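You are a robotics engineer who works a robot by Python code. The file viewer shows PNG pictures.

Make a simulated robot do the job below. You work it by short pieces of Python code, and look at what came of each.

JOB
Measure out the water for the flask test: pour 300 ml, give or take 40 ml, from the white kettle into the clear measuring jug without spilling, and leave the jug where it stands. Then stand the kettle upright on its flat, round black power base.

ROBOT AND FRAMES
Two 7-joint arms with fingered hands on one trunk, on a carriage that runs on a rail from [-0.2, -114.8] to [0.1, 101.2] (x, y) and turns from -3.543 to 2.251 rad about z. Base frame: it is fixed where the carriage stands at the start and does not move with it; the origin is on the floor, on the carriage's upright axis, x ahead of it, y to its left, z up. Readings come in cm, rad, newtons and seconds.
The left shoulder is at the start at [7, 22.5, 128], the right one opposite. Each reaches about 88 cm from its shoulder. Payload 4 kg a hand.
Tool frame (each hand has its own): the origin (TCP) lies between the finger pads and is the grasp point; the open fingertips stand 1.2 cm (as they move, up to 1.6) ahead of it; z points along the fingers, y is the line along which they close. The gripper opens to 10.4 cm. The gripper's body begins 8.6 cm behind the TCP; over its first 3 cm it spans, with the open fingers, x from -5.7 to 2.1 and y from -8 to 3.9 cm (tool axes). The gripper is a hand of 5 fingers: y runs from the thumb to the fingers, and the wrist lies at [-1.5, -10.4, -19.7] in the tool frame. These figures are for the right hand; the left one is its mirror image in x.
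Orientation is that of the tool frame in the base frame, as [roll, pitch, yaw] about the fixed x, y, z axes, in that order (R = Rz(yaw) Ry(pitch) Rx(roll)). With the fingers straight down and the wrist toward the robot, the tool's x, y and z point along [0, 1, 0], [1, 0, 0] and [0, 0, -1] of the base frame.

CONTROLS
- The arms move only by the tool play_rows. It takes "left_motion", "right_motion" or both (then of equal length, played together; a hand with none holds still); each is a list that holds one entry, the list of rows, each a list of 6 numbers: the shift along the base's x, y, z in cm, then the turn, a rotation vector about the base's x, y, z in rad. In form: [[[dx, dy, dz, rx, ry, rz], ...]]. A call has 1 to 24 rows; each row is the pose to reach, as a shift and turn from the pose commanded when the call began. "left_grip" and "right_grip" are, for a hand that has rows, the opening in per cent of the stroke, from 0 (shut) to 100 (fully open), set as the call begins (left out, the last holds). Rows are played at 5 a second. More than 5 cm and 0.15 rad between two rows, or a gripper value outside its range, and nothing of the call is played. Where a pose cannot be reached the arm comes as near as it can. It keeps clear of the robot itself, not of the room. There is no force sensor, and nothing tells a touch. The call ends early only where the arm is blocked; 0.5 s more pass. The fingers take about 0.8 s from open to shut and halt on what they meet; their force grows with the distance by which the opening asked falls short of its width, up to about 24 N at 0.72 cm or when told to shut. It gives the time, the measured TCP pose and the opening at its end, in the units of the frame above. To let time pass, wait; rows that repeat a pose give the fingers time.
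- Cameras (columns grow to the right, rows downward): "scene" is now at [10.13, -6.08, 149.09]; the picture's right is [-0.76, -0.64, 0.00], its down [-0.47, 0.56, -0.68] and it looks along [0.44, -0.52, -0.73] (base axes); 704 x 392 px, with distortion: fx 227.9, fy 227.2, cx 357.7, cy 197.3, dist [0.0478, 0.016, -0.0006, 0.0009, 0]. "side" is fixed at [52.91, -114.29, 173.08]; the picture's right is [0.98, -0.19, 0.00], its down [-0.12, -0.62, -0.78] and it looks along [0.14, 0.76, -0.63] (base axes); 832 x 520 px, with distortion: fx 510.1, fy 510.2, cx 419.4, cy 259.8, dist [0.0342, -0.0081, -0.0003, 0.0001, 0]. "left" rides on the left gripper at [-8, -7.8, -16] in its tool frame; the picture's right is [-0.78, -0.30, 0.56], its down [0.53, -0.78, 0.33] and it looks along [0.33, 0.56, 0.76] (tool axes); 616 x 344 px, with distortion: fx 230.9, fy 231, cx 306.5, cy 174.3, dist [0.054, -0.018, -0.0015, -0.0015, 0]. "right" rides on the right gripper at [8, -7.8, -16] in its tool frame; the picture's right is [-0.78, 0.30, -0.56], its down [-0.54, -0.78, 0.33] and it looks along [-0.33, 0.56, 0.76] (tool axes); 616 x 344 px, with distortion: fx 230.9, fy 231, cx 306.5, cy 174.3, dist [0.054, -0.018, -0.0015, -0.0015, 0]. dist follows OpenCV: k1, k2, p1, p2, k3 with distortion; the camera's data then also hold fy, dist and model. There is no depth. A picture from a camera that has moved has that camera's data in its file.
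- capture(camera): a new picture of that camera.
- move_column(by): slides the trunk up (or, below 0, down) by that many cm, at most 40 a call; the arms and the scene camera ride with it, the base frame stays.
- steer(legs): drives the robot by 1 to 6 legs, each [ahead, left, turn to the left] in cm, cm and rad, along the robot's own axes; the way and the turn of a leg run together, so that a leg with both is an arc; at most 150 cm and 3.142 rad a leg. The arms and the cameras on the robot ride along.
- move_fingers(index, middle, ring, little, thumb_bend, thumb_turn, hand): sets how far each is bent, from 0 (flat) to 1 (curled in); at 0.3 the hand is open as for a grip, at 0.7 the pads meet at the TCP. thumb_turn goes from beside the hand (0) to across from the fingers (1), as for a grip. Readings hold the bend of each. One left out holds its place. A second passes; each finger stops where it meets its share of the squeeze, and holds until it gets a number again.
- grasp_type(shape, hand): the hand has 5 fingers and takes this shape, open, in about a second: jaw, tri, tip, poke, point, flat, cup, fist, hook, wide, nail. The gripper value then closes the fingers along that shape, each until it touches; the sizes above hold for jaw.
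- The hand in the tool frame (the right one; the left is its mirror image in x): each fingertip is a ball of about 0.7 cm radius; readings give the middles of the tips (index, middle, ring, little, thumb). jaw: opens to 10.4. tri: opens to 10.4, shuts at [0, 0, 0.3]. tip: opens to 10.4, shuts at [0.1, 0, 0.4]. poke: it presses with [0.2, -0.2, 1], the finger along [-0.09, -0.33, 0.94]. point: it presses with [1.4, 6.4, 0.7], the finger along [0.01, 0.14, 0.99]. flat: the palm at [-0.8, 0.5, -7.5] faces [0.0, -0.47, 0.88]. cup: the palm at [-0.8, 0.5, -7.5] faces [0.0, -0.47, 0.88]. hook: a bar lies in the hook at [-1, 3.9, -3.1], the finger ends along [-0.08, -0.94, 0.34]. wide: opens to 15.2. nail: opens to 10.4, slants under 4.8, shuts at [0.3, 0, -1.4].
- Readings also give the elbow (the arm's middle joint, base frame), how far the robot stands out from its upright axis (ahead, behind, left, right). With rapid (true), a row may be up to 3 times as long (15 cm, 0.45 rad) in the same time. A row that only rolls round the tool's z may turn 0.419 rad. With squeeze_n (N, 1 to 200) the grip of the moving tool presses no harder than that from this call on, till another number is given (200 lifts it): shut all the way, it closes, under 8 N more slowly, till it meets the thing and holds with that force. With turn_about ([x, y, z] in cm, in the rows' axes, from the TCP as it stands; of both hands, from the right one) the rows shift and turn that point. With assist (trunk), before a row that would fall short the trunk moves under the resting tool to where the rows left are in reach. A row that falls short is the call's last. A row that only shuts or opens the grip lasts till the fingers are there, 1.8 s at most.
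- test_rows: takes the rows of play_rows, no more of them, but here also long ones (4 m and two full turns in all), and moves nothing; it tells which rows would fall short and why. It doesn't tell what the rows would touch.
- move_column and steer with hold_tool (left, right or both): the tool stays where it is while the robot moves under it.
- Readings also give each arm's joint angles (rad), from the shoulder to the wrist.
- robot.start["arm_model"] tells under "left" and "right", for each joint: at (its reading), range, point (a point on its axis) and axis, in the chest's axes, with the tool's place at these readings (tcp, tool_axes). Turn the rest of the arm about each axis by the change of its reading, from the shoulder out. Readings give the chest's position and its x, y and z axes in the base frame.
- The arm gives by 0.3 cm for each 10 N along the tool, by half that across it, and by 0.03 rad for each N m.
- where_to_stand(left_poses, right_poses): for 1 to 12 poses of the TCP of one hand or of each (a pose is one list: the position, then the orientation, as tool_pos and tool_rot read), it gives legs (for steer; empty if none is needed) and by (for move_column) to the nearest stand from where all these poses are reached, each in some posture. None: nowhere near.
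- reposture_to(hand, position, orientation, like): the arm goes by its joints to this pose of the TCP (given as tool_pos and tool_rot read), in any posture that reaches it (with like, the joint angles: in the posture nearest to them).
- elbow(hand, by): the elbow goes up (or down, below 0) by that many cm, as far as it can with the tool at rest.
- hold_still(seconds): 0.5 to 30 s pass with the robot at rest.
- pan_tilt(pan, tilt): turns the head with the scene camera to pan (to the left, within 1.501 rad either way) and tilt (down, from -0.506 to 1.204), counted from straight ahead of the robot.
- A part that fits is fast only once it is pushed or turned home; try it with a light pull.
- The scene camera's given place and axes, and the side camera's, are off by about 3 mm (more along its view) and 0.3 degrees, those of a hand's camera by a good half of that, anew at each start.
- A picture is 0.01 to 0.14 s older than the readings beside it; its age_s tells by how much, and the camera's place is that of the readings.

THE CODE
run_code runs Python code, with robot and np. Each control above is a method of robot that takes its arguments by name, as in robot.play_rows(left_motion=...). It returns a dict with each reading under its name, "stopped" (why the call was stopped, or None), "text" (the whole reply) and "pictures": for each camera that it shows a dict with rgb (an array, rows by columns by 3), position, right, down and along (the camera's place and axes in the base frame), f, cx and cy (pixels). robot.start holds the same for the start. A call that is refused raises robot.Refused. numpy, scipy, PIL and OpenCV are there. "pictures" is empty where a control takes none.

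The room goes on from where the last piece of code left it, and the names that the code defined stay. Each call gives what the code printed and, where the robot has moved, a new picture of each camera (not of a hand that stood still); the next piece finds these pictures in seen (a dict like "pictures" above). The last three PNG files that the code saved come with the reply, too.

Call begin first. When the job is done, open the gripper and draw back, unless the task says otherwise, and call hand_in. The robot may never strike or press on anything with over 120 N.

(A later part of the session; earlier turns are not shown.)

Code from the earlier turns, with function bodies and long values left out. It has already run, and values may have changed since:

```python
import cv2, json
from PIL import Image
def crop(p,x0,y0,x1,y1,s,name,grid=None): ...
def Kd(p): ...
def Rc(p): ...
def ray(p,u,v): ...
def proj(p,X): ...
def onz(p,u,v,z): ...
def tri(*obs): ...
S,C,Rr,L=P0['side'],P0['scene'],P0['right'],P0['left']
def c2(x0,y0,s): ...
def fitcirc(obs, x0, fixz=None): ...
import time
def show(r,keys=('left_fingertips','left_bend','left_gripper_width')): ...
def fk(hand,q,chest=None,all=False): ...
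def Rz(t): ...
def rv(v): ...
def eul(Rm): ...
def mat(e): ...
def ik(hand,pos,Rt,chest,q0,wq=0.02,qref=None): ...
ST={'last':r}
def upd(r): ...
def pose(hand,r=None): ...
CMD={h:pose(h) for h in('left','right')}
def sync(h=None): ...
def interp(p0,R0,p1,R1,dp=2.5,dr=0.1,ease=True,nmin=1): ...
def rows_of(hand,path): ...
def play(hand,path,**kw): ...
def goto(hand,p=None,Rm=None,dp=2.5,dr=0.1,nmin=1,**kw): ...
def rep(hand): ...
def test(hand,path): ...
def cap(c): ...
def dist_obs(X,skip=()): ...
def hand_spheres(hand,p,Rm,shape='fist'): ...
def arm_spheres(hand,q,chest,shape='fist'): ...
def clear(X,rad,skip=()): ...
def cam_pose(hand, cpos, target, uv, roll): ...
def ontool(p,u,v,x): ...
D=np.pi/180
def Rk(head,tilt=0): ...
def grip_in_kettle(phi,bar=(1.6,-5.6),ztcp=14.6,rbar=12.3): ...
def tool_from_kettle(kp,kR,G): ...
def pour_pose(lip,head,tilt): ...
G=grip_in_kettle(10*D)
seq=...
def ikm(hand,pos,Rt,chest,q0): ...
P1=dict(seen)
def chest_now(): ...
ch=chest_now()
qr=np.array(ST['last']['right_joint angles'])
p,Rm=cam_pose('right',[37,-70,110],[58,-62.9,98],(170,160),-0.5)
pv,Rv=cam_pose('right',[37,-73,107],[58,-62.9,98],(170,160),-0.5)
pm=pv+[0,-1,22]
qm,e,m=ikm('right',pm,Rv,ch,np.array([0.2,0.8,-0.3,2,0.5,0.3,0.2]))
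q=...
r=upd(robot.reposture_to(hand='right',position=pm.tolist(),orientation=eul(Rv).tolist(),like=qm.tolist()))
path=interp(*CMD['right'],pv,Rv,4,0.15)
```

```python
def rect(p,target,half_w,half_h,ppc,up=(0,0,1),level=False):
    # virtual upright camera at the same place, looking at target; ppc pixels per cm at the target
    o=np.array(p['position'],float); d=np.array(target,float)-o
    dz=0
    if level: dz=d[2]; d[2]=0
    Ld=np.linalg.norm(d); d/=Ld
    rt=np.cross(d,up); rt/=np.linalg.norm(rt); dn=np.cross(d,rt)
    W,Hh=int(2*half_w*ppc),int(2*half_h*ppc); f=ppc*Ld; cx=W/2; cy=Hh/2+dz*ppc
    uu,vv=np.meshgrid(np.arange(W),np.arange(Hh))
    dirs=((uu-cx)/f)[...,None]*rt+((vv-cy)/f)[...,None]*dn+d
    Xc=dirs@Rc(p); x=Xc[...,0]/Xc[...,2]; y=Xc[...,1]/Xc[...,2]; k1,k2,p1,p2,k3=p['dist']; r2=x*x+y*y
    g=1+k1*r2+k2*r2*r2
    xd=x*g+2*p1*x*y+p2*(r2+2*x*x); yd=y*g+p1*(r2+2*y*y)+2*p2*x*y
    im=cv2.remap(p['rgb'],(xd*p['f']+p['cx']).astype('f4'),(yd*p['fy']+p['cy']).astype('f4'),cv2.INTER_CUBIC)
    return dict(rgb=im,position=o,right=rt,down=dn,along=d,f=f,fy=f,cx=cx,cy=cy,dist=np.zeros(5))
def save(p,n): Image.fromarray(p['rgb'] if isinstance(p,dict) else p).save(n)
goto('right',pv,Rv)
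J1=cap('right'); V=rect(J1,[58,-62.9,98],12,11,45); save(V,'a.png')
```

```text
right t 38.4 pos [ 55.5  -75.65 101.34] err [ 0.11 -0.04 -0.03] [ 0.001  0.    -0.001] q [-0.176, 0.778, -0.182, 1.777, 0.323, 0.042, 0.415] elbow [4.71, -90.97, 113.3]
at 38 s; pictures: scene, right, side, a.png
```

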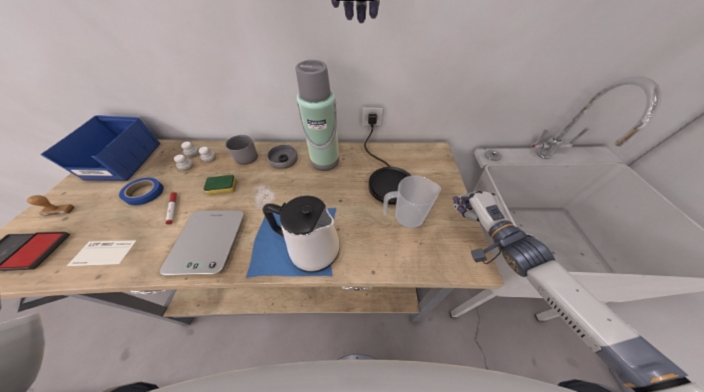

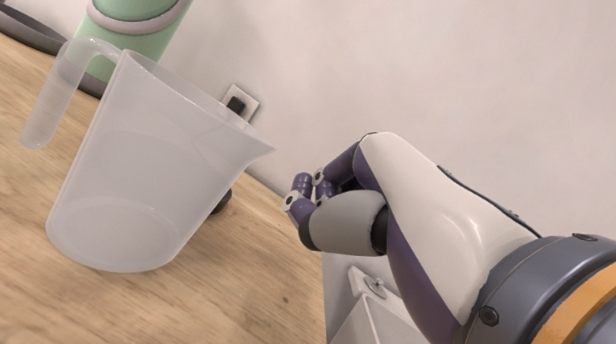

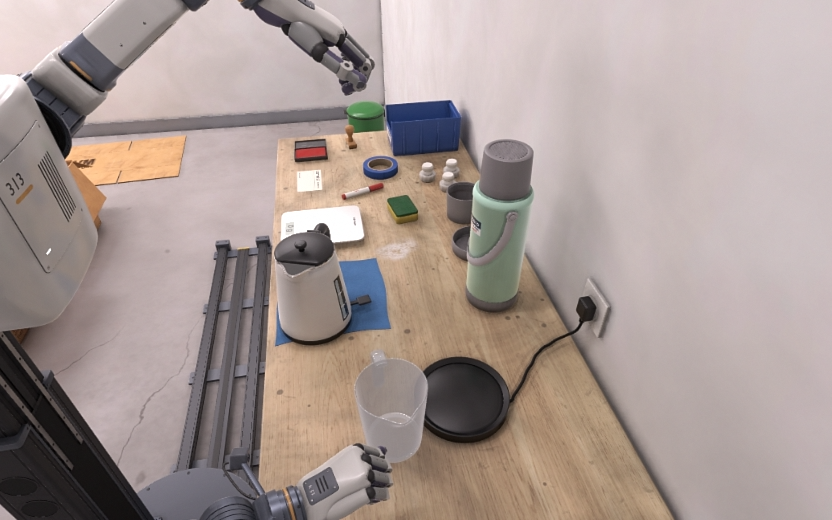

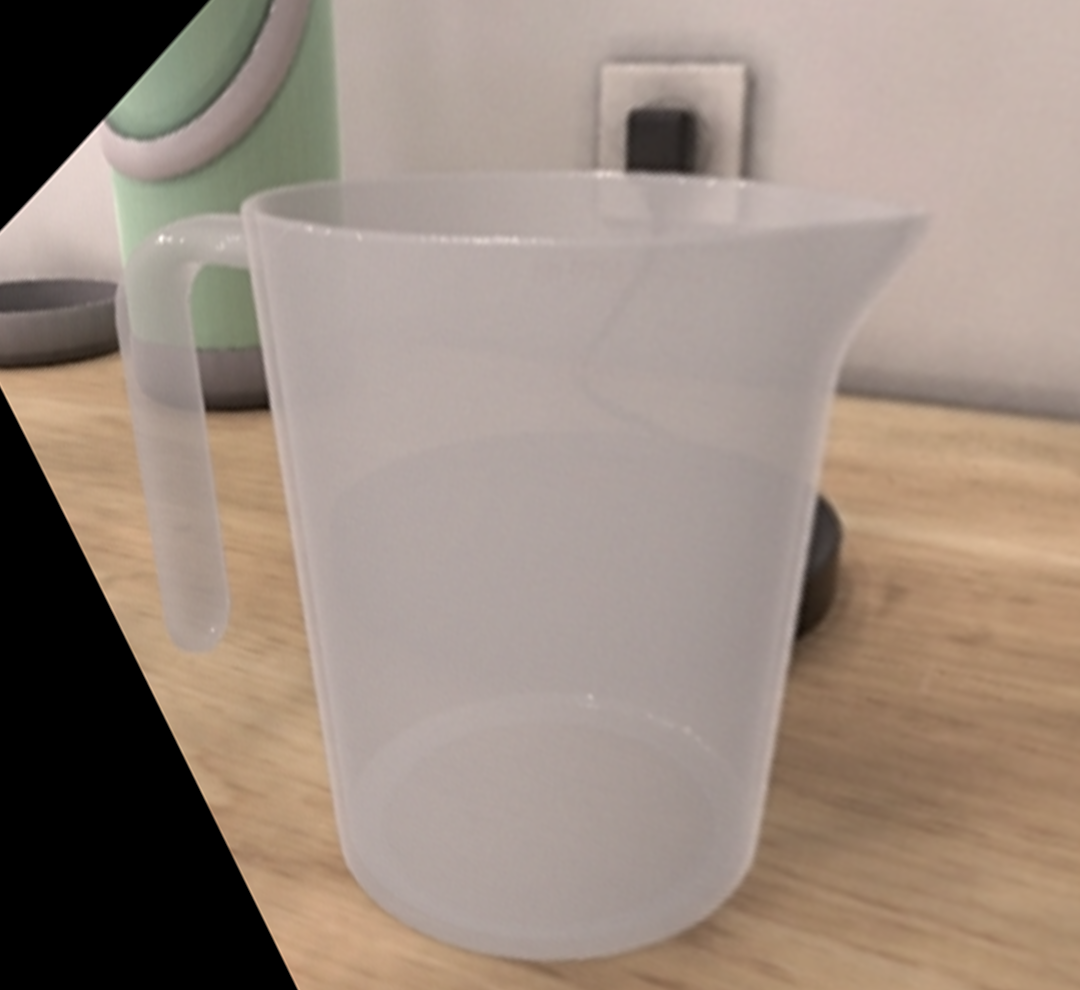

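```python
def enh(im,lo=None,hi=None,mask=None):
    f=im.astype(float); 
    m=f[mask] if mask is not None else f.reshape(-1,3)
    lo=np.percentile(m,1,axis=0); hi=np.percentile(m,99,axis=0)
    return np.clip((f-lo)/(hi-lo)*255,0,255).astype('u1')
def capavg(c,n=4):
    ps=[cap(c) for _ in range(n)]; p=dict(ps[-1]); p['rgb']=np.mean([q['rgb'] for q in ps],0).round().astype('u1'); 
    p['noise']=float(np.std(ps[0]['rgb'].astype(float)-ps[-1]['rgb'])); return p
p2,R2=cam_pose('right',[37,-72,99],[58,-62.9,97.5],(170,150),-0.75)
q,e=ik('right',p2,R2,ch,np.array(ST['last']['right_joint angles'])); print(p2,e,clear(*arm_spheres('right',q,ch)))
X,rad=arm_spheres('right',q,ch); dd=dist_obs(X); print({k:round(float((v-rad).min()),1) for k,v in dd.items()})
V=rect(J1,[58,-62.9,98],9,10,55,level=True); m=np.zeros(V['rgb'].shape[:2],bool); m[300:1000,300:700]=True
save(enh(V['rgb'],mask=m),'a.png')
```

```text
[ 56.13484188 -74.99746949 100.23109822] 1.619431532979067e-05 (3.3, 'sink', 0)
{'table': 3.5, 'wall': 42.7, 'sink': 3.3, 'kettle': 31.1, 'khandle': 47.6, 'jug': 4.0, 'jugh': 16.9, 'flask': 45.6, 'base': 16.4, 'scale': 61.2, 'cup': 77.1}
at 38 s; pictures: a.png
```

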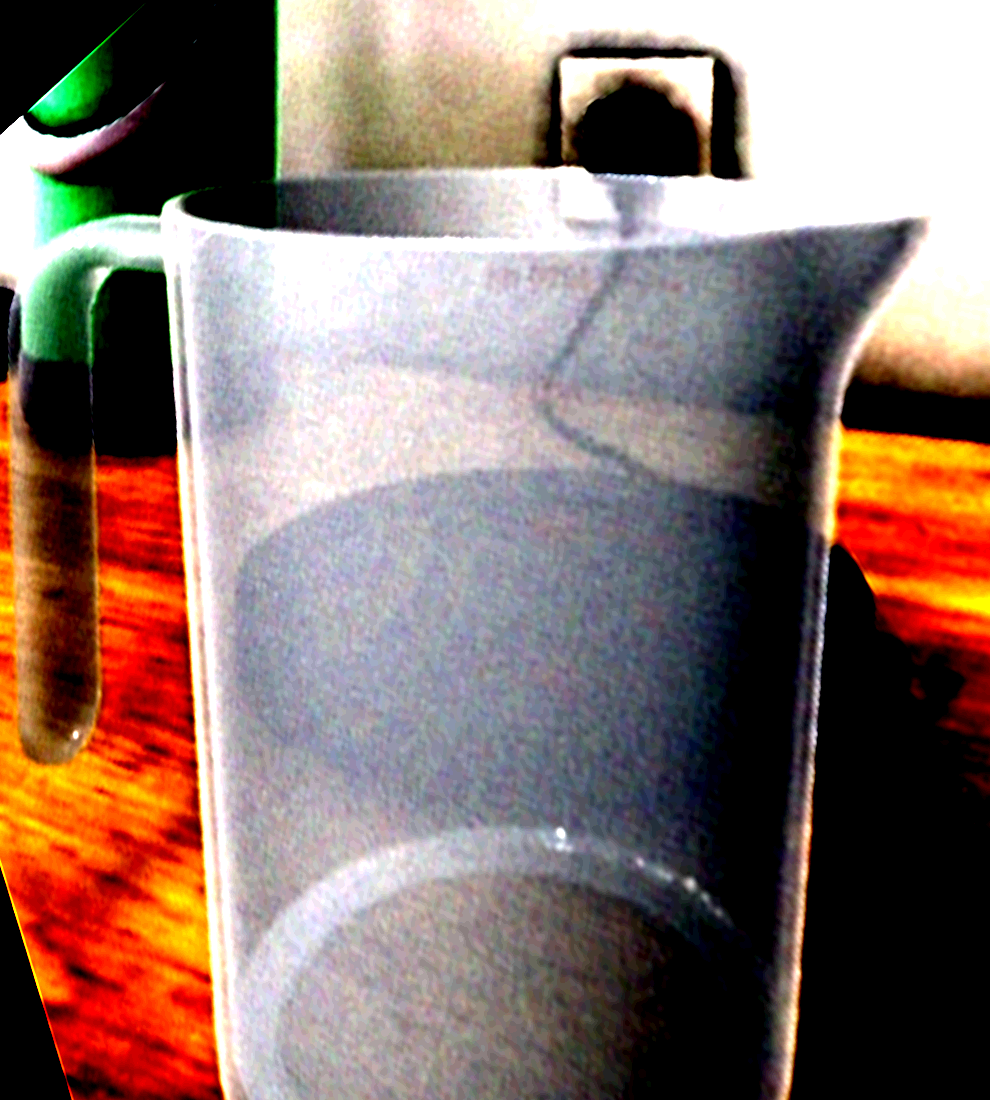

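```python
goto('right',p2+[0,-0.3,0.3],R2)
J2=capavg('right',6); print(J2['noise'],J2['position'])
def zgrid(V,target,zs,col=(255,0,0)):
    im=V['rgb'].copy()
    for z in zs:
        u,v=proj(V,[target[0],target[1],z])[0]; cv2.line(im,(0,int(v)),(25,int(v)),col,1); cv2.putText(im,str(z),(28,int(v)+4),0,0.45,col,1)
    return im
V=rect(J2,[58,-62.9,97.5],9,10,55,level=True); save(zgrid(V,[58,-62.9],range(90,107)),'a.png')
g=V['rgb'].astype(float); hp=g-cv2.GaussianBlur(g,(0,0),25); save(np.clip(128+cv2.GaussianBlur(hp,(0,0),1.5)*9,0,255).astype('u1'),'b.png')
```

```text
right t 40.1 pos [ 56.02 -75.28 100.53] err [-0.11  0.02 -0.  ] [ 0.001  0.002 -0.002] q [-0.164, 0.572, -0.14, 1.571, 0.162, 0.463, 0.204] elbow [4.46, -85.5, 109.17]
1.1719205070074366 [ 37.01 -72.45  99.09]
at 40 s; pictures: scene, right, side, a.png, b.png
```

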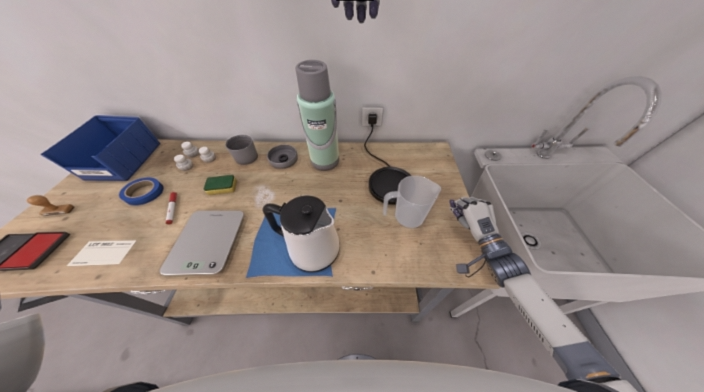

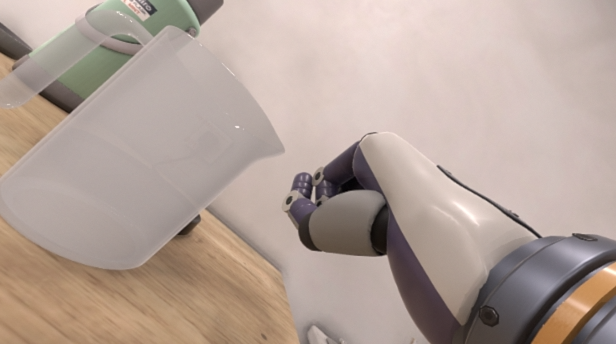

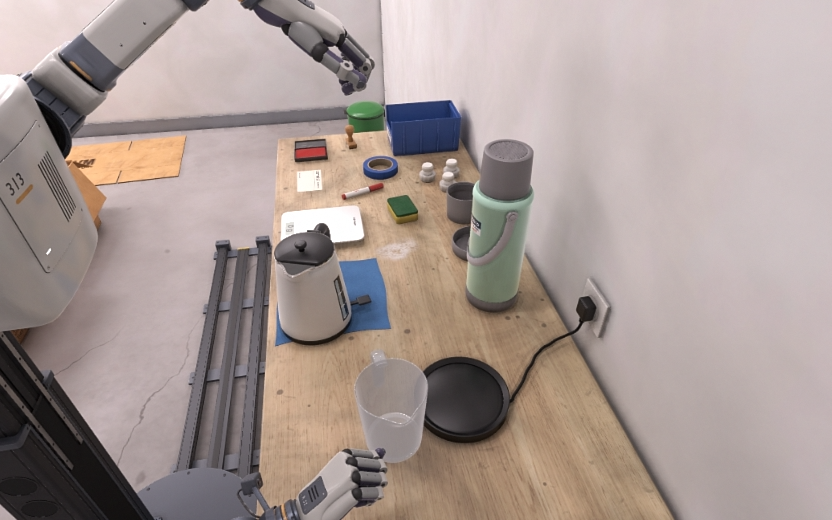

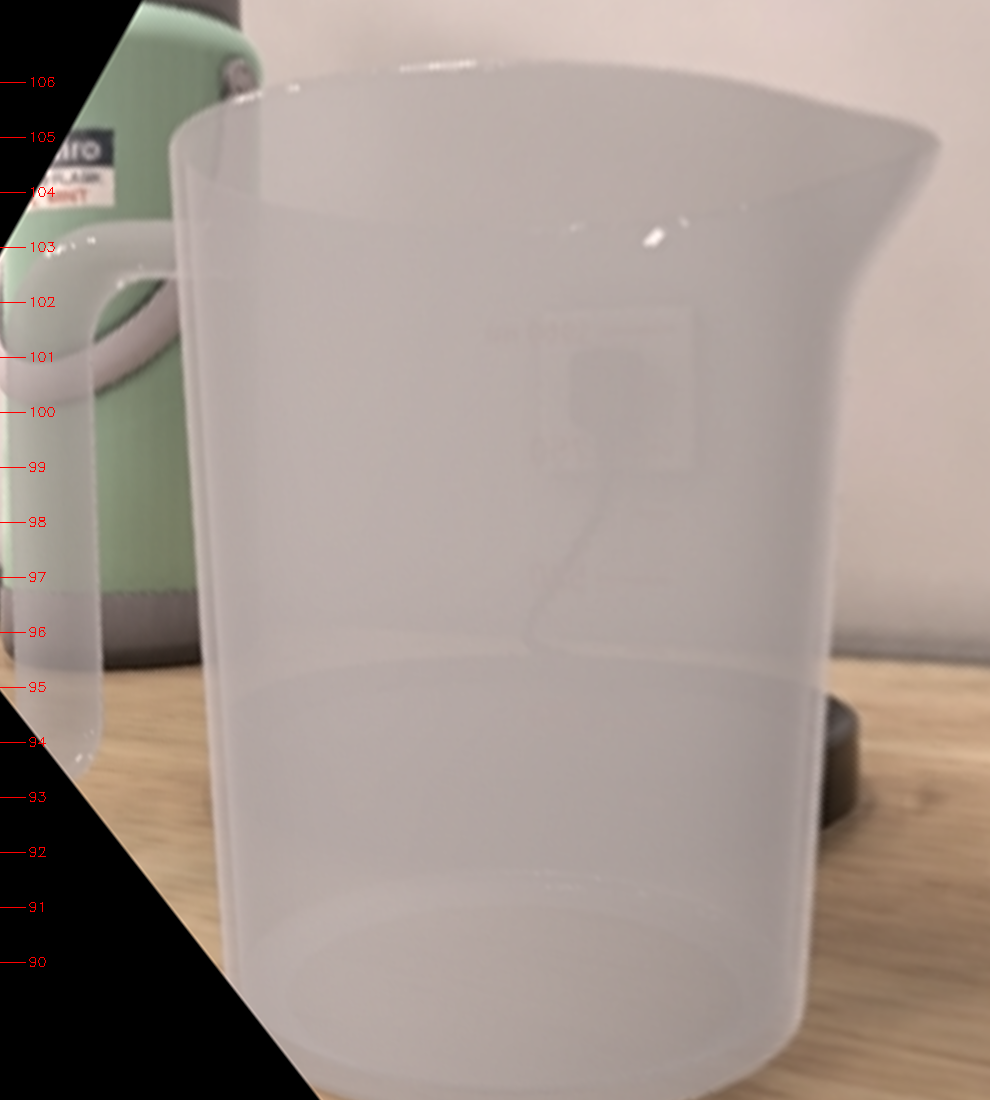

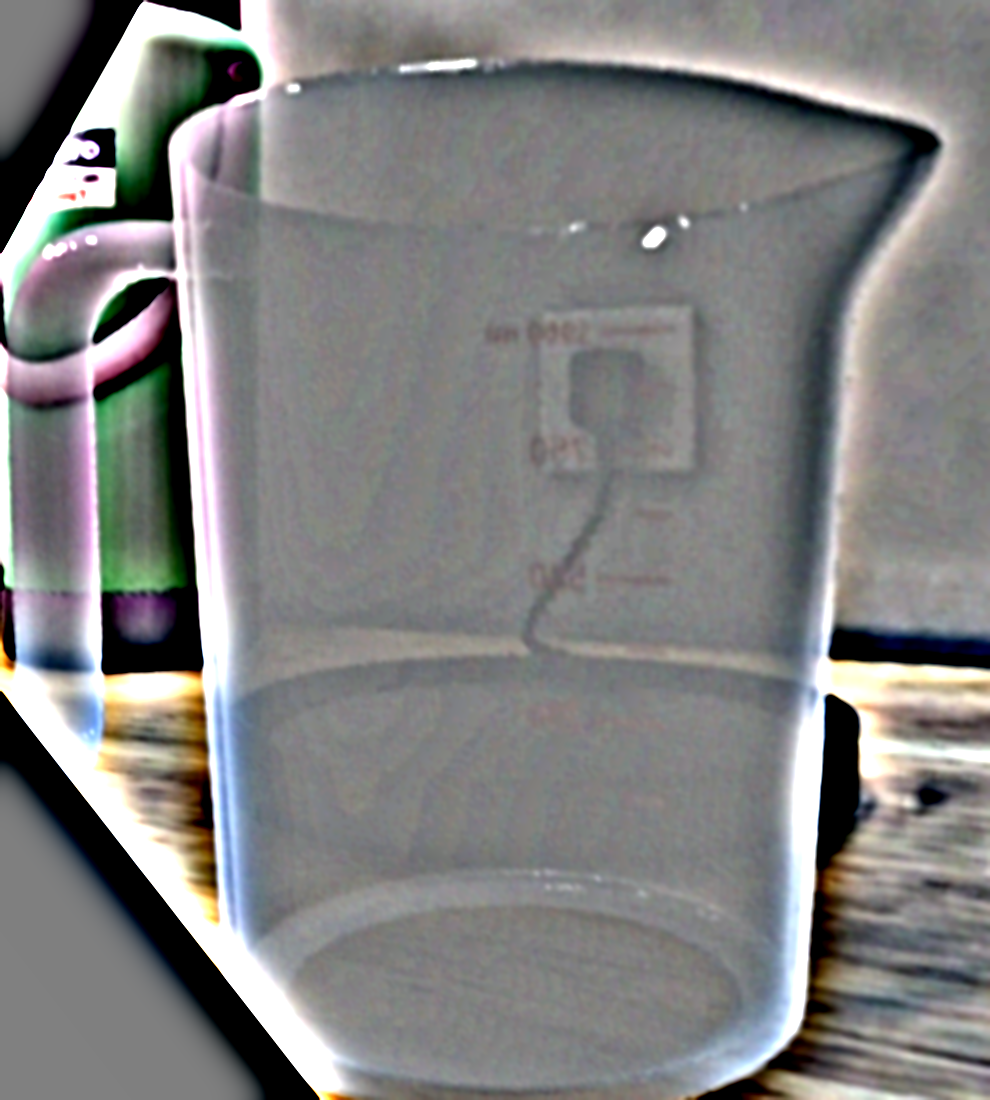

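```python
def capf(c,n):
    ps=[cap(c) for _ in range(n)]; p=dict(ps[-1]); p['rgb']=np.mean([q['rgb'] for q in ps],0).astype('f4'); return p
t0=time.time(); J2f=capf('right',30); print(time.time()-t0)
V2=rect(J2f,[58,-62.9,96.5],9,11,50,level=True)
g=V2['rgb']; red=g[...,0]-0.5*(g[...,1]+g[...,2]); red=cv2.GaussianBlur(red,(0,0),1.5)-cv2.blur(red,(1,41))
im=np.clip(128+red*60,0,255).astype('u1'); 
im=np.dstack([im]*3).copy()
for y in range(0,1100,50): cv2.putText(im,str(y),(0,y+4),0,0.4,(255,0,0),1); cv2.line(im,(30,y),(45,y),(255,0,0),1)
save(im,'a.png')
prof=red[:,585:610].mean(1)
from scipy.signal import find_peaks
pk,_=find_peaks(prof,height=0.25,distance=15); print([(int(k),round(float(prof[k]),2)) for k in pk])
save(np.clip(V2['rgb'],0,255).astype('u1'),'b.png')
```

```text
11.968708753585815
[(53, 1.08), (190, 0.45), (298, 0.62), (352, 0.57), (409, 0.63), (468, 0.69), (528, 0.68), (593, 1.46), (659, 0.73), (729, 0.55), (851, 0.36), (1017, 5.17), (1048, 0.41), (1077, 0.28)]
at 40 s; pictures: a.png, b.png
```

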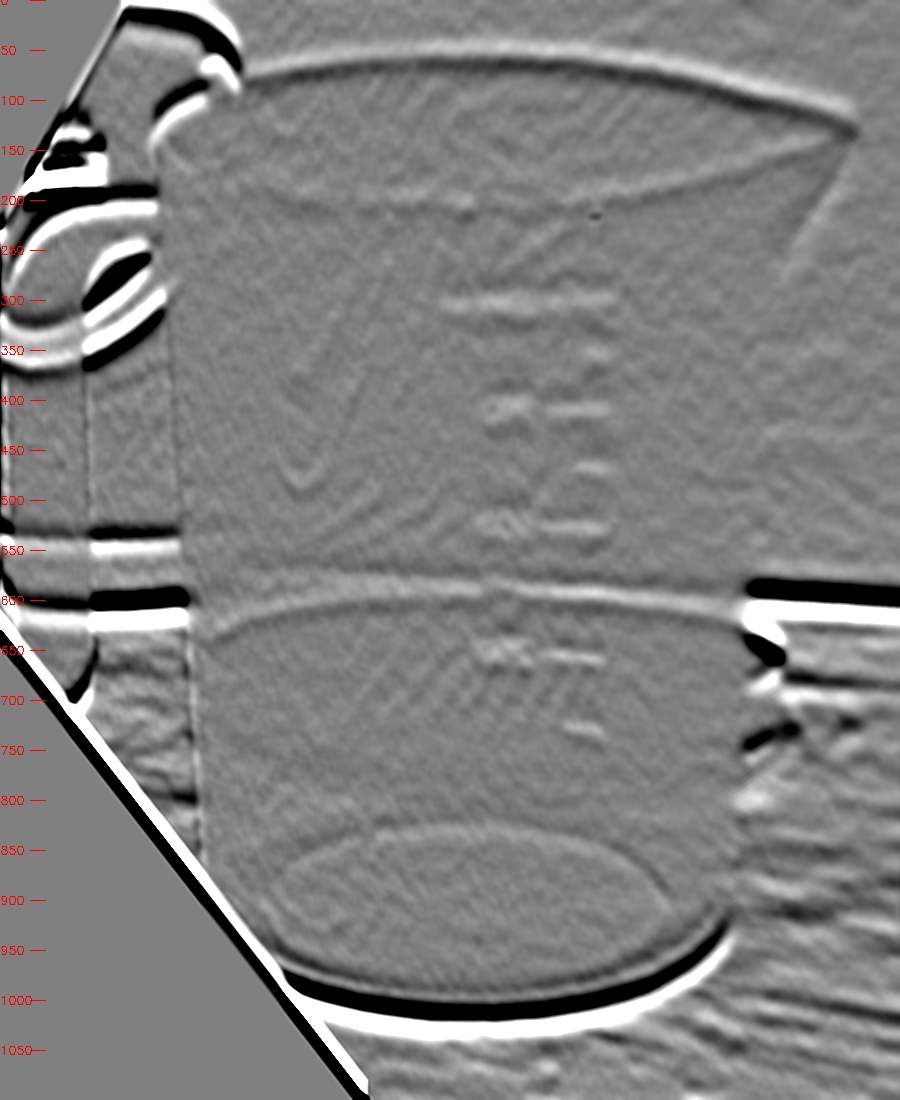

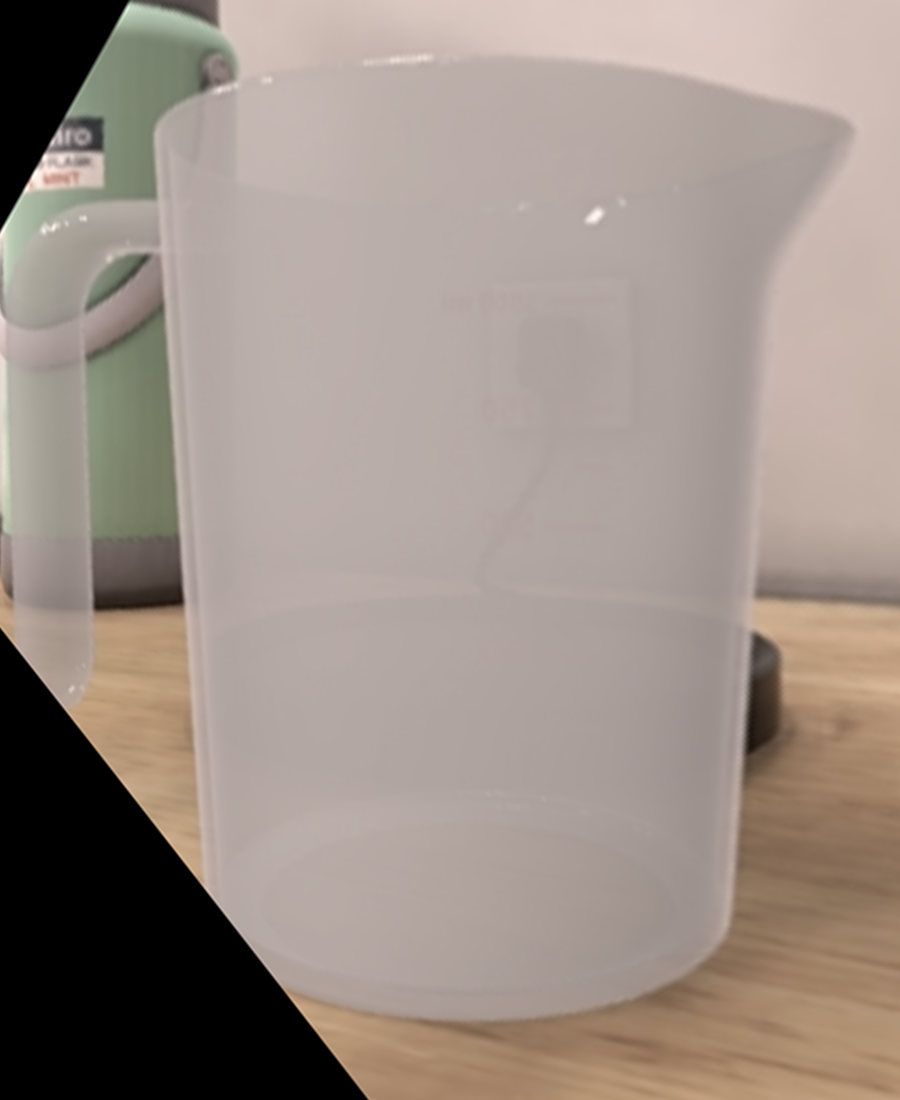

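```python
V1=rect(J1,[58,-62.9,98],12,11,45)
print('rim',fitcirc([(V2,[(157,132),(200,95),(300,70),(400,57),(480,54),(580,60),(250,188),(350,202),(460,208),(560,203)]),(V1,[(241,208),(300,186),(400,176),(500,172),(600,171),(300,232),(400,241),(500,246),(600,247)])],[58,-62.9,5.9,105]))
print('bottom',fitcirc([(V2,[(320,1002),(400,1017),(480,1021),(560,1016),(640,997),(700,968),(728,935)]),(V1,[(345,865),(380,911),(450,946),(550,961),(650,946),(720,907),(752,865)])],[58,-62.9,4.9,90.7]))
# silhouette edges of V2 by gradient
g=V2['rgb'].astype(float); gx=np.linalg.norm(cv2.GaussianBlur(cv2.Sobel(g,cv2.CV_64F,1,0),(1,9),0),axis=2)
o=V2['position']
for v,(ul,ur) in {300:(165,775),400:(171,765),480:(178,760),560:(183,757),650:(190,750),750:(196,742),830:(201,738)}.items():
    a1=ul-12+np.argmax(gx[v,ul-12:ul+10]); a2=ur-10+np.argmax(gx[v,ur-10:ur+12])
    t1,t2=[np.arctan((u-V2['cx'])/V2['f']) for u in(a1,a2)]
    Ld=V2['f']/50; rad=Ld*np.sin((t2-t1)/2); dep=Ld*np.cos((t2-t1)/2)**2
    print(v,a1,a2,'r',round(rad,2),'off',round(Ld*(t1+t2)/2,2),'z',round(o[2]-(v-V2['cy'])/V2['f']*dep,2))
```

```text
rim (array([ 57.95, -63.35,   6.08, 104.4 ]), np.float64(1.99))
bottom (array([ 58.11, -63.11,   5.24,  89.79]), np.float64(1.59))
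300 164 769 r 5.85 off 0.31 z 101.34
400 170 760 r 5.72 off 0.28 z 99.47
480 176 753 r 5.6 off 0.27 z 97.97
560 181 756 r 5.58 off 0.35 z 96.46
650 187 750 r 5.47 off 0.35 z 94.76
750 194 744 r 5.35 off 0.36 z 92.85
830 200 737 r 5.23 off 0.35 z 91.32
at 40 s; pictures: none, as the robot has not moved
```

```python
def ortho(p,z,x0=33,x1=100,y0=-88,y1=0,ppc=10):
    xs=np.arange(x1,x0,-1/ppc); ys=np.arange(y1,y0,-1/ppc)
    YY,XX=np.meshgrid(ys,xs); X=np.stack([XX,YY,np.full_like(XX,z)],-1)
    Xc=(X-np.array(p['position']))@Rc(p); zz=np.where(Xc[...,2]>1,Xc[...,2],1e-3); x=Xc[...,0]/zz; y=Xc[...,1]/zz
    k1,k2,p1,p2,k3=p['dist']; r2=np.minimum(x*x+y*y,4); g=1+k1*r2+k2*r2*r2
    xd=x*g+2*p1*x*y+p2*(r2+2*x*x); yd=y*g+p1*(r2+2*y*y)+2*p2*x*y
    im=cv2.remap(np.clip(p['rgb'],0,255).astype('u1'),np.clip(xd*p['f']+p['cx'],-9,3000).astype('f4'),np.clip(yd*p['fy']+p['cy'],-9,3000).astype('f4'),cv2.INTER_CUBIC)
    return im
def lab(im,x1=100,y1=0,ppc=10,st=10):
    im=im.copy()
    for y in np.arange(y1,y1-im.shape[1]/ppc,-st): cv2.putText(im,str(int(y)),(int((y1-y)*ppc),12),0,0.4,(255,0,0),1); cv2.line(im,(int((y1-y)*ppc),0),(int((y1-y)*ppc),20),(255,0,0),1)
    for x in np.arange(x1,x1-im.shape[0]/ppc,-st): cv2.putText(im,str(int(x)),(0,int((x1-x)*ppc)),0,0.4,(255,0,0),1); cv2.line(im,(0,int((x1-x)*ppc)),(30,int((x1-x)*ppc)),(255,0,0),1)
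    return im
print(P1.keys())
save(np.vstack([np.hstack([lab(ortho(p,90.2)) for p in row]) for row in ((S,P1['left']),(P1['right'],P1['scene']))]),'a.png')
```

```text
dict_keys(['scene', 'right', 'left', 'side'])
at 40 s; pictures: a.png
```

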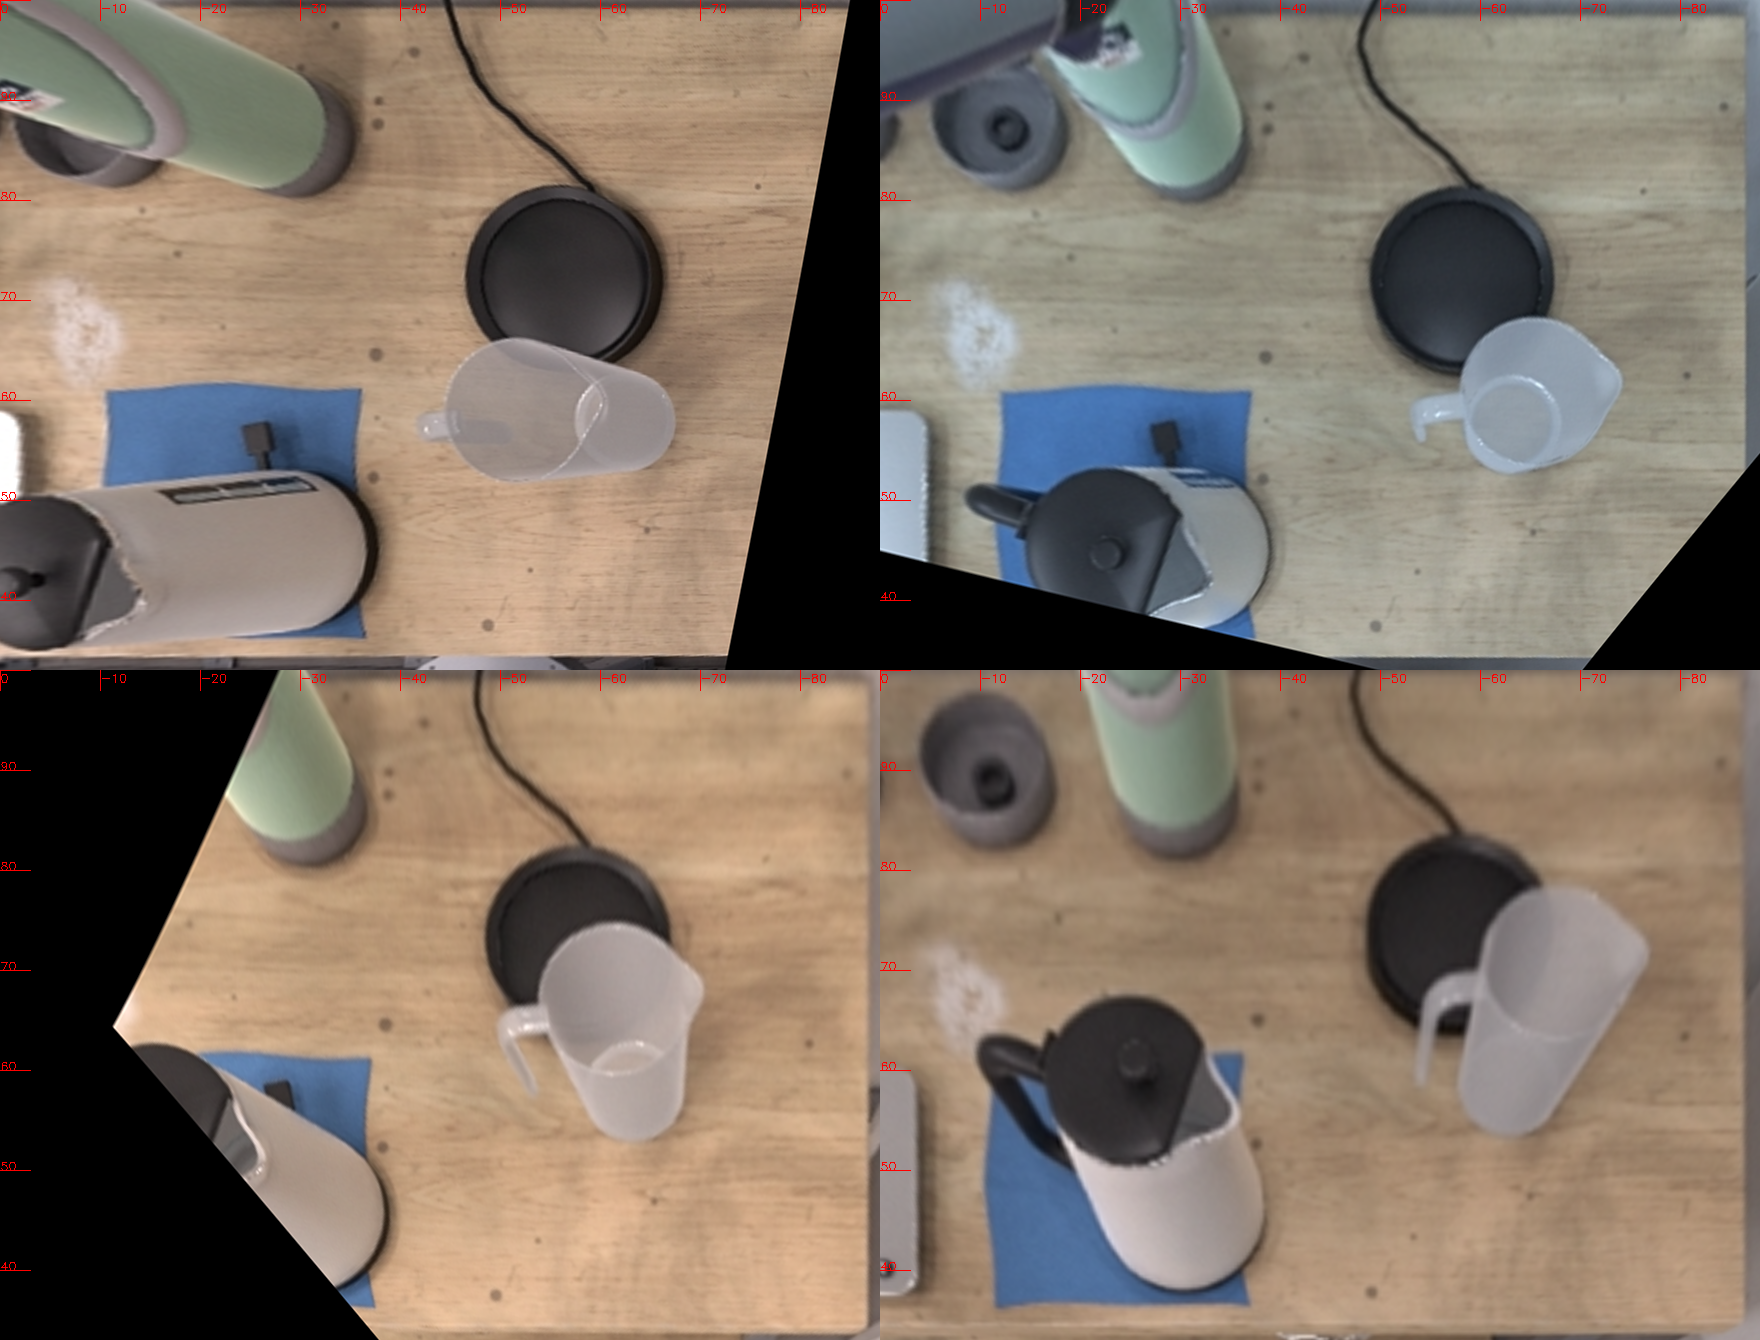

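```python
VIEWS=[('side',S),('scene',C),('right',Rr),('left',L),('left',P1['left']),('right',P1['right']),('scene',P1['scene']),('right',J1),('right',J2f)]
ch=chest_now(); ql=np.array(ST['last']['left_joint angles'])
pg,Rg=tool_from_kettle(*seq[0],G); print(pg)
pm=pg+[1,8,24]
qm,e,m=ikm('left',pm,Rg,ch,np.array([0.4,0.4,0.2,1.9,1.6,-1.5,0.6])); print(qm.round(2),e,m)
for s in np.linspace(0,1,8):
    q=ql+(qm-ql)*s; print(fk('left',q,ch)[0].round(0),clear(*arm_spheres('left',q,ch)))
r=upd(robot.reposture_to(hand='left',position=pm.tolist(),orientation=eul(Rg).tolist(),like=qm.tolist())); print(r['stopped']); CMD['left']=(pm,Rg); rep('left')
VIEWS.append(('left',capf('left',3)))
```

```text
[ 45.05915213 -23.49535687 105.5       ]
[ 0.36  0.74  0.17  1.55  2.24 -1.57  0.46] 0.0010756379824046172 0.43283268612749426
[ 52. -46. 146.] (31.2, 'kettle', 14)
[ 50. -47. 143.] (28.0, 'kettle', 15)
[ 49. -46. 141.] (23.4, 'kettle', 16)
[ 49. -42. 139.] (18.6, 'kettle', 17)
[ 50. -37. 138.] (16.5, 'kettle', 17)
[ 50. -30. 135.] (15.5, 'kettle', 7)
[ 49. -23. 132.] (12.7, 'kettle', 7)
[ 46. -15. 129.] (13.1, 'kettle', 7)
solution.py:74: UserWarning: Gimbal lock detected. Setting third angle to zero since it is not possible to uniquely determine all angles.
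None
left t 46.5 pos [ 46.04 -15.49 129.57] err [-0.02  0.01  0.07] [-0.002 -0.001 -0.001] q [-0.894, 2.014, 0.284, 1.555, 0.52, 1.344, 2.498] elbow [19.81, 8.18, 146.13]
at 47 s; pictures: scene, left, side
```

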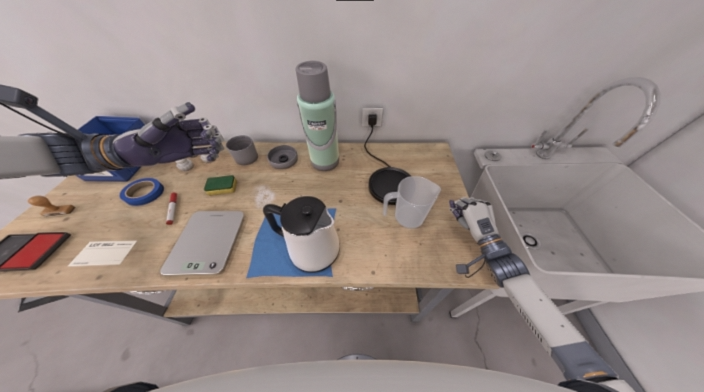

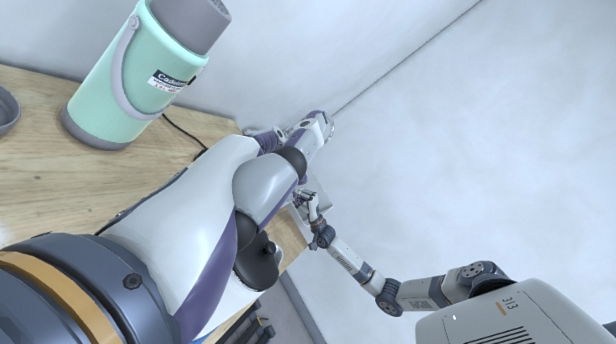

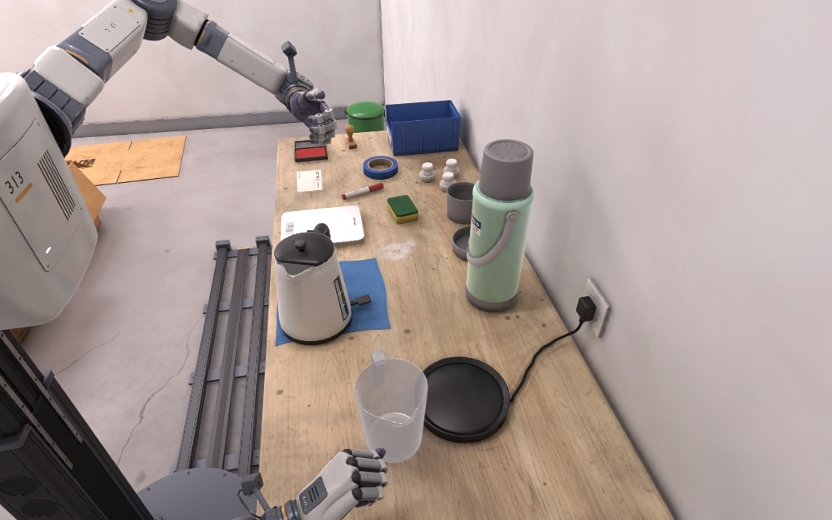

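```python
import warnings; warnings.filterwarnings('ignore')
print(ST['last']['text'])
ql=np.array(ST['last']['left_joint angles'])
seq2=[(np.array([45.3,-31,90.3]),Rk(-108*D)),(np.array([45.3,-31,100]),Rk(-108*D))]+[pour_pose([58,-61.5,z],-105*D,t*D) for t,z in((20,120),(45,112),(65,108),(85,107.5))]
q=ql
for kp,kR in seq2:
    q,e,m=ikm('left',*tool_from_kettle(kp,kR,G),ch,q); print(q.round(2),round(e,2),round(m,2),fk('left',q,ch,True)[2][3].round(0))
test('left',[tool_from_kettle(kp,kR,G) for kp,kR in seq2])
```

```text
time: 46.5
left_tool_pos: [46.04, -15.49, 129.57]
left_tool_rot: [0.992, 1.568, -1.068]
left_gripper_width: 4.0
left_shape: hook
left_bend: [0.6, 0.53, 0.58, 0.68, 0.77, 0.14]
left_fingertips: [[-0.75, 3.31, -1.74], [1.02, 3.67, -1.17], [2.86, 3.11, -1.56], [4.6, 2.1, -3.13], [-4.98, 4.79, -4.07]]
left_joint angles: [-0.894, 2.014, 0.284, 1.555, 0.52, 1.344, 2.498]
left_elbow: [19.81, 8.18, 146.13]
right_tool_pos: [56.04, -75.27, 100.52]
right_tool_rot: [2.023, 0.173, 1.835]
right_gripper_width: 0.0
right_shape: fist
right_bend: [1.0, 1.0, 1.0, 1.0, 0.86, 0.85]
right_fingertips: [[0.55, -0.6, -5.85], [-1.02, -0.65, -5.86], [-2.49, -1.02, -6.24], [-3.69, -1.03, -6.6], [1.89, 1.77, -2.02]]
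right_joint angles: [-0.162, 0.564, -0.134, 1.56, 0.14, 0.469, 0.222]
right_elbow: [4.28, -85.52, 109.28]
trunk travel left (down, up): [-87.5, 6.5]
robot x, y, heading: [0.23, -44.96, 0.0]
stands out: [55.8, 22.8, 168.1, 92.0]
chest position: [0.05, -44.84, 138.17]
chest axes: [[1.0, 0.0049, 0.0], [-0.0049, 1.0, 0.0], [0.0, 0.0, 1.0]]
head pan, tilt: [0.002, 0.901]
[-1.15  2.37  0.    1.74  0.98  1.21  1.82] 10.65 0.0 [ 30.   1. 146.]
[-1.15  2.45  0.    1.67  1.03  1.39  1.89] 3.38 0.0 [ 31.  -0. 147.]
[-1.15  2.57  0.69  1.65  0.83  0.5   2.27] 5.23 0.0 [ 34.  -5. 148.]
[-1.15  2.57  0.83  1.7  -0.13  0.25  3.  ] 5.29 0.0 [ 34.  -5. 149.]
[-1.15  2.57  0.82  1.73 -0.32  0.2   3.  ] 12.54 0.0 [ 34.  -5. 149.]
[-1.03  2.57  0.78  1.78 -0.46  0.22  3.  ] 21.97 0.0 [ 33.  -5. 152.]
left hand would fall short: row 1, 2, 3, 4, 5, 6 (row 1: joint 1 at its end (1 is at the shoulder); short by 15.3 cm and 0.0 rad; another posture of the arm reaches the last pose; with assist the robot looks for a place from which the rows are in reach)
left fingertips at the last pose, as now bent (base frame): [[60.3, -56.7, 123.2], [61.0, -55.1, 122.4], [61.0, -53.2, 122.7], [60.8, -51.2, 124.3], [61.1, -61.0, 125.6]]
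at 47 s; pictures: scene, side
```

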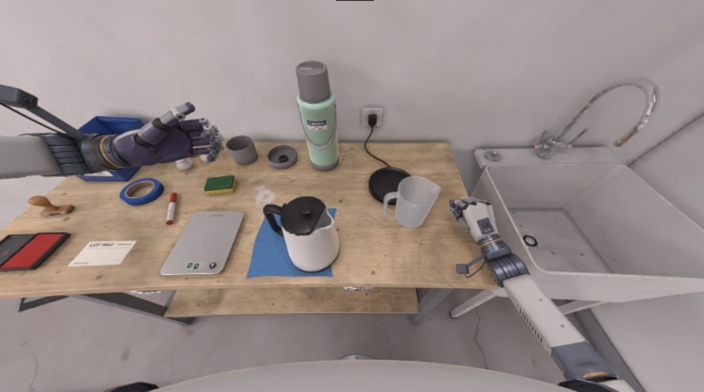

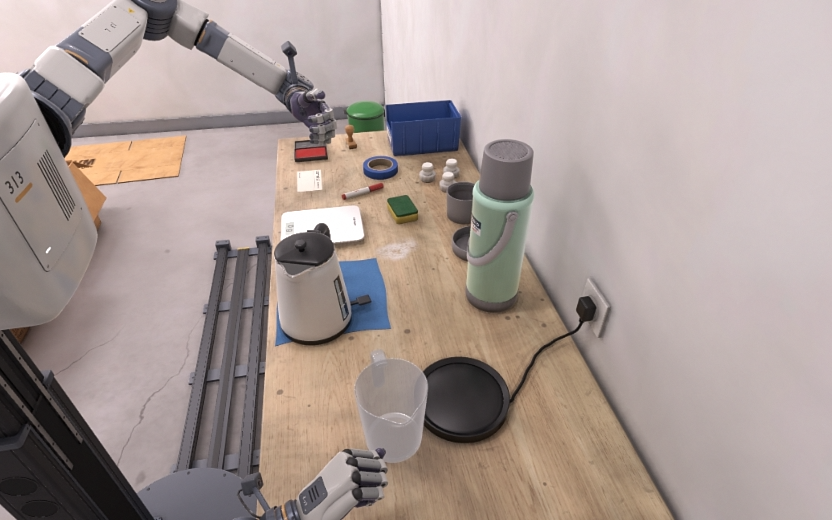

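```python
qa=np.array([0.9,0.7,0.2,1.5,1.6,-1.2,0.6])
for q0_,q1_ in ((ql,qa),(qa,qm)):
    for s in np.linspace(0,1,9):
        q=q0_+(q1_-q0_)*s; p,Rm,pts=fk('left',q,ch,True); print(q.round(2),p.round(0),pts[3].round(0),clear(*arm_spheres('left',q,ch)))
```

```text
[-0.89  2.01  0.28  1.56  0.52  1.34  2.5 ] [ 46. -15. 129.] [ 20.   8. 146.] (12.8, 'kettle', 7)
[-0.67  1.85  0.27  1.55  0.66  1.03  2.26] [ 53.  -9. 135.] [ 14.  10. 144.] (24.7, 'khandle', 7)
[-0.45  1.69  0.26  1.54  0.79  0.71  2.02] [ 58.  -1. 141.] [ 10.  11. 141.] (32.5, 'kettle', 12)
[-0.22  1.52  0.25  1.53  0.92  0.39  1.79] [ 60.   8. 145.] [  8.  12. 136.] (32.5, 'kettle', 12)
[0.   1.36 0.24 1.53 1.06 0.07 1.55] [ 61.  14. 145.] [  9.  11. 131.] (32.5, 'kettle', 12)
[ 0.23  1.19  0.23  1.52  1.2  -0.25  1.31] [ 62.  15. 143.] [ 11.  10. 126.] (32.1, 'kettle', 13)
[ 0.45  1.03  0.22  1.51  1.33 -0.56  1.07] [ 64.  10. 143.] [ 16.   7. 123.] (29.0, 'scale', 17)
[ 0.68  0.86  0.21  1.51  1.46 -0.88  0.84] [ 64.   1. 145.] [ 22.   4. 122.] (25.0, 'scale', 17)
[ 0.9  0.7  0.2  1.5  1.6 -1.2  0.6] [ 61.  -9. 150.] [ 28.   0. 123.] (22.0, 'kettle', 16)
[ 0.9  0.7  0.2  1.5  1.6 -1.2  0.6] [ 61.  -9. 150.] [ 28.   0. 123.] (22.0, 'kettle', 16)
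[ 0.83  0.7   0.2   1.51  1.68 -1.25  0.58] [ 60. -11. 147.] [ 27.   0. 122.] (22.1, 'kettle', 16)
[ 0.77  0.71  0.19  1.51  1.76 -1.29  0.56] [ 59. -12. 144.] [ 26.   0. 121.] (22.3, 'scale', 17)
[ 0.7   0.71  0.19  1.52  1.84 -1.34  0.55] [ 57. -13. 141.] [ 25.   0. 120.] (21.7, 'scale', 17)
[ 0.63  0.72  0.19  1.53  1.92 -1.39  0.53] [ 55. -14. 138.] [ 23.   0. 119.] (21.2, 'scale', 17)
[ 0.56  0.72  0.18  1.53  2.   -1.43  0.51] [ 53. -14. 135.] [ 22.   1. 118.] (20.9, 'scale', 17)
[ 0.5   0.73  0.18  1.54  2.08 -1.48  0.49] [ 51. -15. 133.] [ 20.   1. 117.] (18.1, 'kettle', 7)
[ 0.43  0.73  0.18  1.55  2.16 -1.53  0.48] [ 49. -15. 131.] [ 19.   1. 116.] (15.4, 'kettle', 7)
[ 0.36  0.74  0.17  1.55  2.24 -1.57  0.46] [ 46. -15. 129.] [ 17.   1. 115.] (13.1, 'kettle', 7)
at 47 s; pictures: none, as the robot has not moved
```

```python
def rep_q(hand,q):
    p,Rm=fk(hand,q,chest_now())
    r=upd(robot.reposture_to(hand=hand,position=p.tolist(),orientation=eul(Rm).tolist(),like=[float(x) for x in q])); CMD[hand]=(p,Rm); rep(hand)
    return np.abs(np.array(r[hand+'_joint angles'])-q).max(),r['stopped']
for s in (0.25,0.45,0.7,1.0):
    dq,st=rep_q('left',ql+(qa-ql)*s); print(dq,st)
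    if dq>0.7 or st: break
```

```text
left t 48.1 pos [ 58.07  -0.83 141.33] err [-0.06 -0.02 -0.06] [-0.     0.002 -0.   ] q [-0.475, 1.681, 0.295, 1.541, 0.78, 0.703, 2.03] elbow [10.48, 11.5, 141.19]
0.03199999999999997 None
left t 50.1 pos [ 60.34  12.15 145.41] err [-0.09  0.03 -0.03] [ 0.001 -0.001 -0.001] q [-0.237, 2.061, -0.332, 1.531, 1.869, 0.867, 1.47] elbow [12.14, 8.17, 152.65]
0.863 None
at 50 s; pictures: scene, left, side
```

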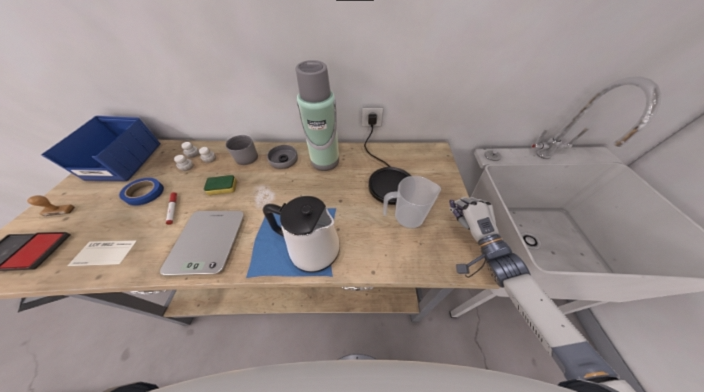

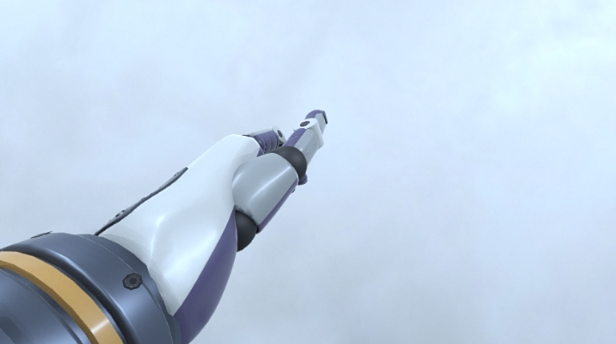

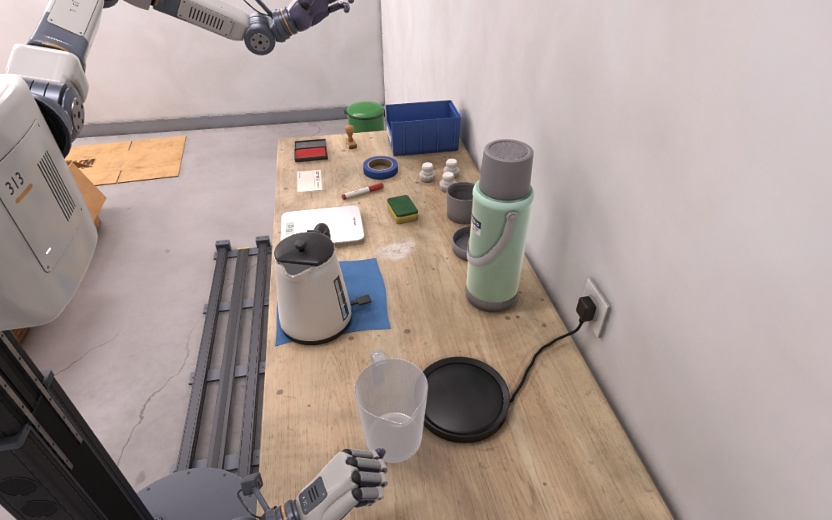

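```python
qb=np.array([0.5,0.8,0.0,1.55,1.6,-0.9,0.8]); qn=np.array(ST['last']['left_joint angles'])
for s in np.linspace(0,1,5):
    q=qn+(qb-qn)*s; p,Rm,pts=fk('left',q,ch,True); print(q.round(2),p.round(0),pts[3].round(0),clear(*arm_spheres('left',q,ch)))
print(rep_q('left',qb))
```

```text
[-0.24  2.06 -0.33  1.53  1.87  0.87  1.47] [ 60.  12. 145.] [ 12.   8. 152.] (32.5, 'kettle', 12)
[-0.05  1.75 -0.25  1.54  1.8   0.43  1.3 ] [ 61.  14. 138.] [  9.  11. 143.] (32.5, 'kettle', 12)
[ 0.13  1.43 -0.17  1.54  1.73 -0.02  1.14] [ 63.  10. 131.] [  9.  11. 133.] (32.5, 'kettle', 12)
[ 0.32  1.12 -0.08  1.55  1.67 -0.46  0.97] [ 65.   1. 128.] [ 13.   8. 124.] (28.2, 'khandle', 2)
[ 0.5   0.8   0.    1.55  1.6  -0.9   0.8 ] [ 65. -11. 129.] [ 20.   2. 118.] (21.3, 'flask', 8)
left t 53.0 pos [ 65.01 -10.97 129.12] err [-0.04 -0.06  0.08] [0.004 0.003 0.   ] q [0.881, 1.234, -0.85, 1.545, 2.334, -0.443, 0.504] elbow [17.36, 9.49, 130.99]
(np.float64(0.85), None)
at 53 s; pictures: scene, left, side
```

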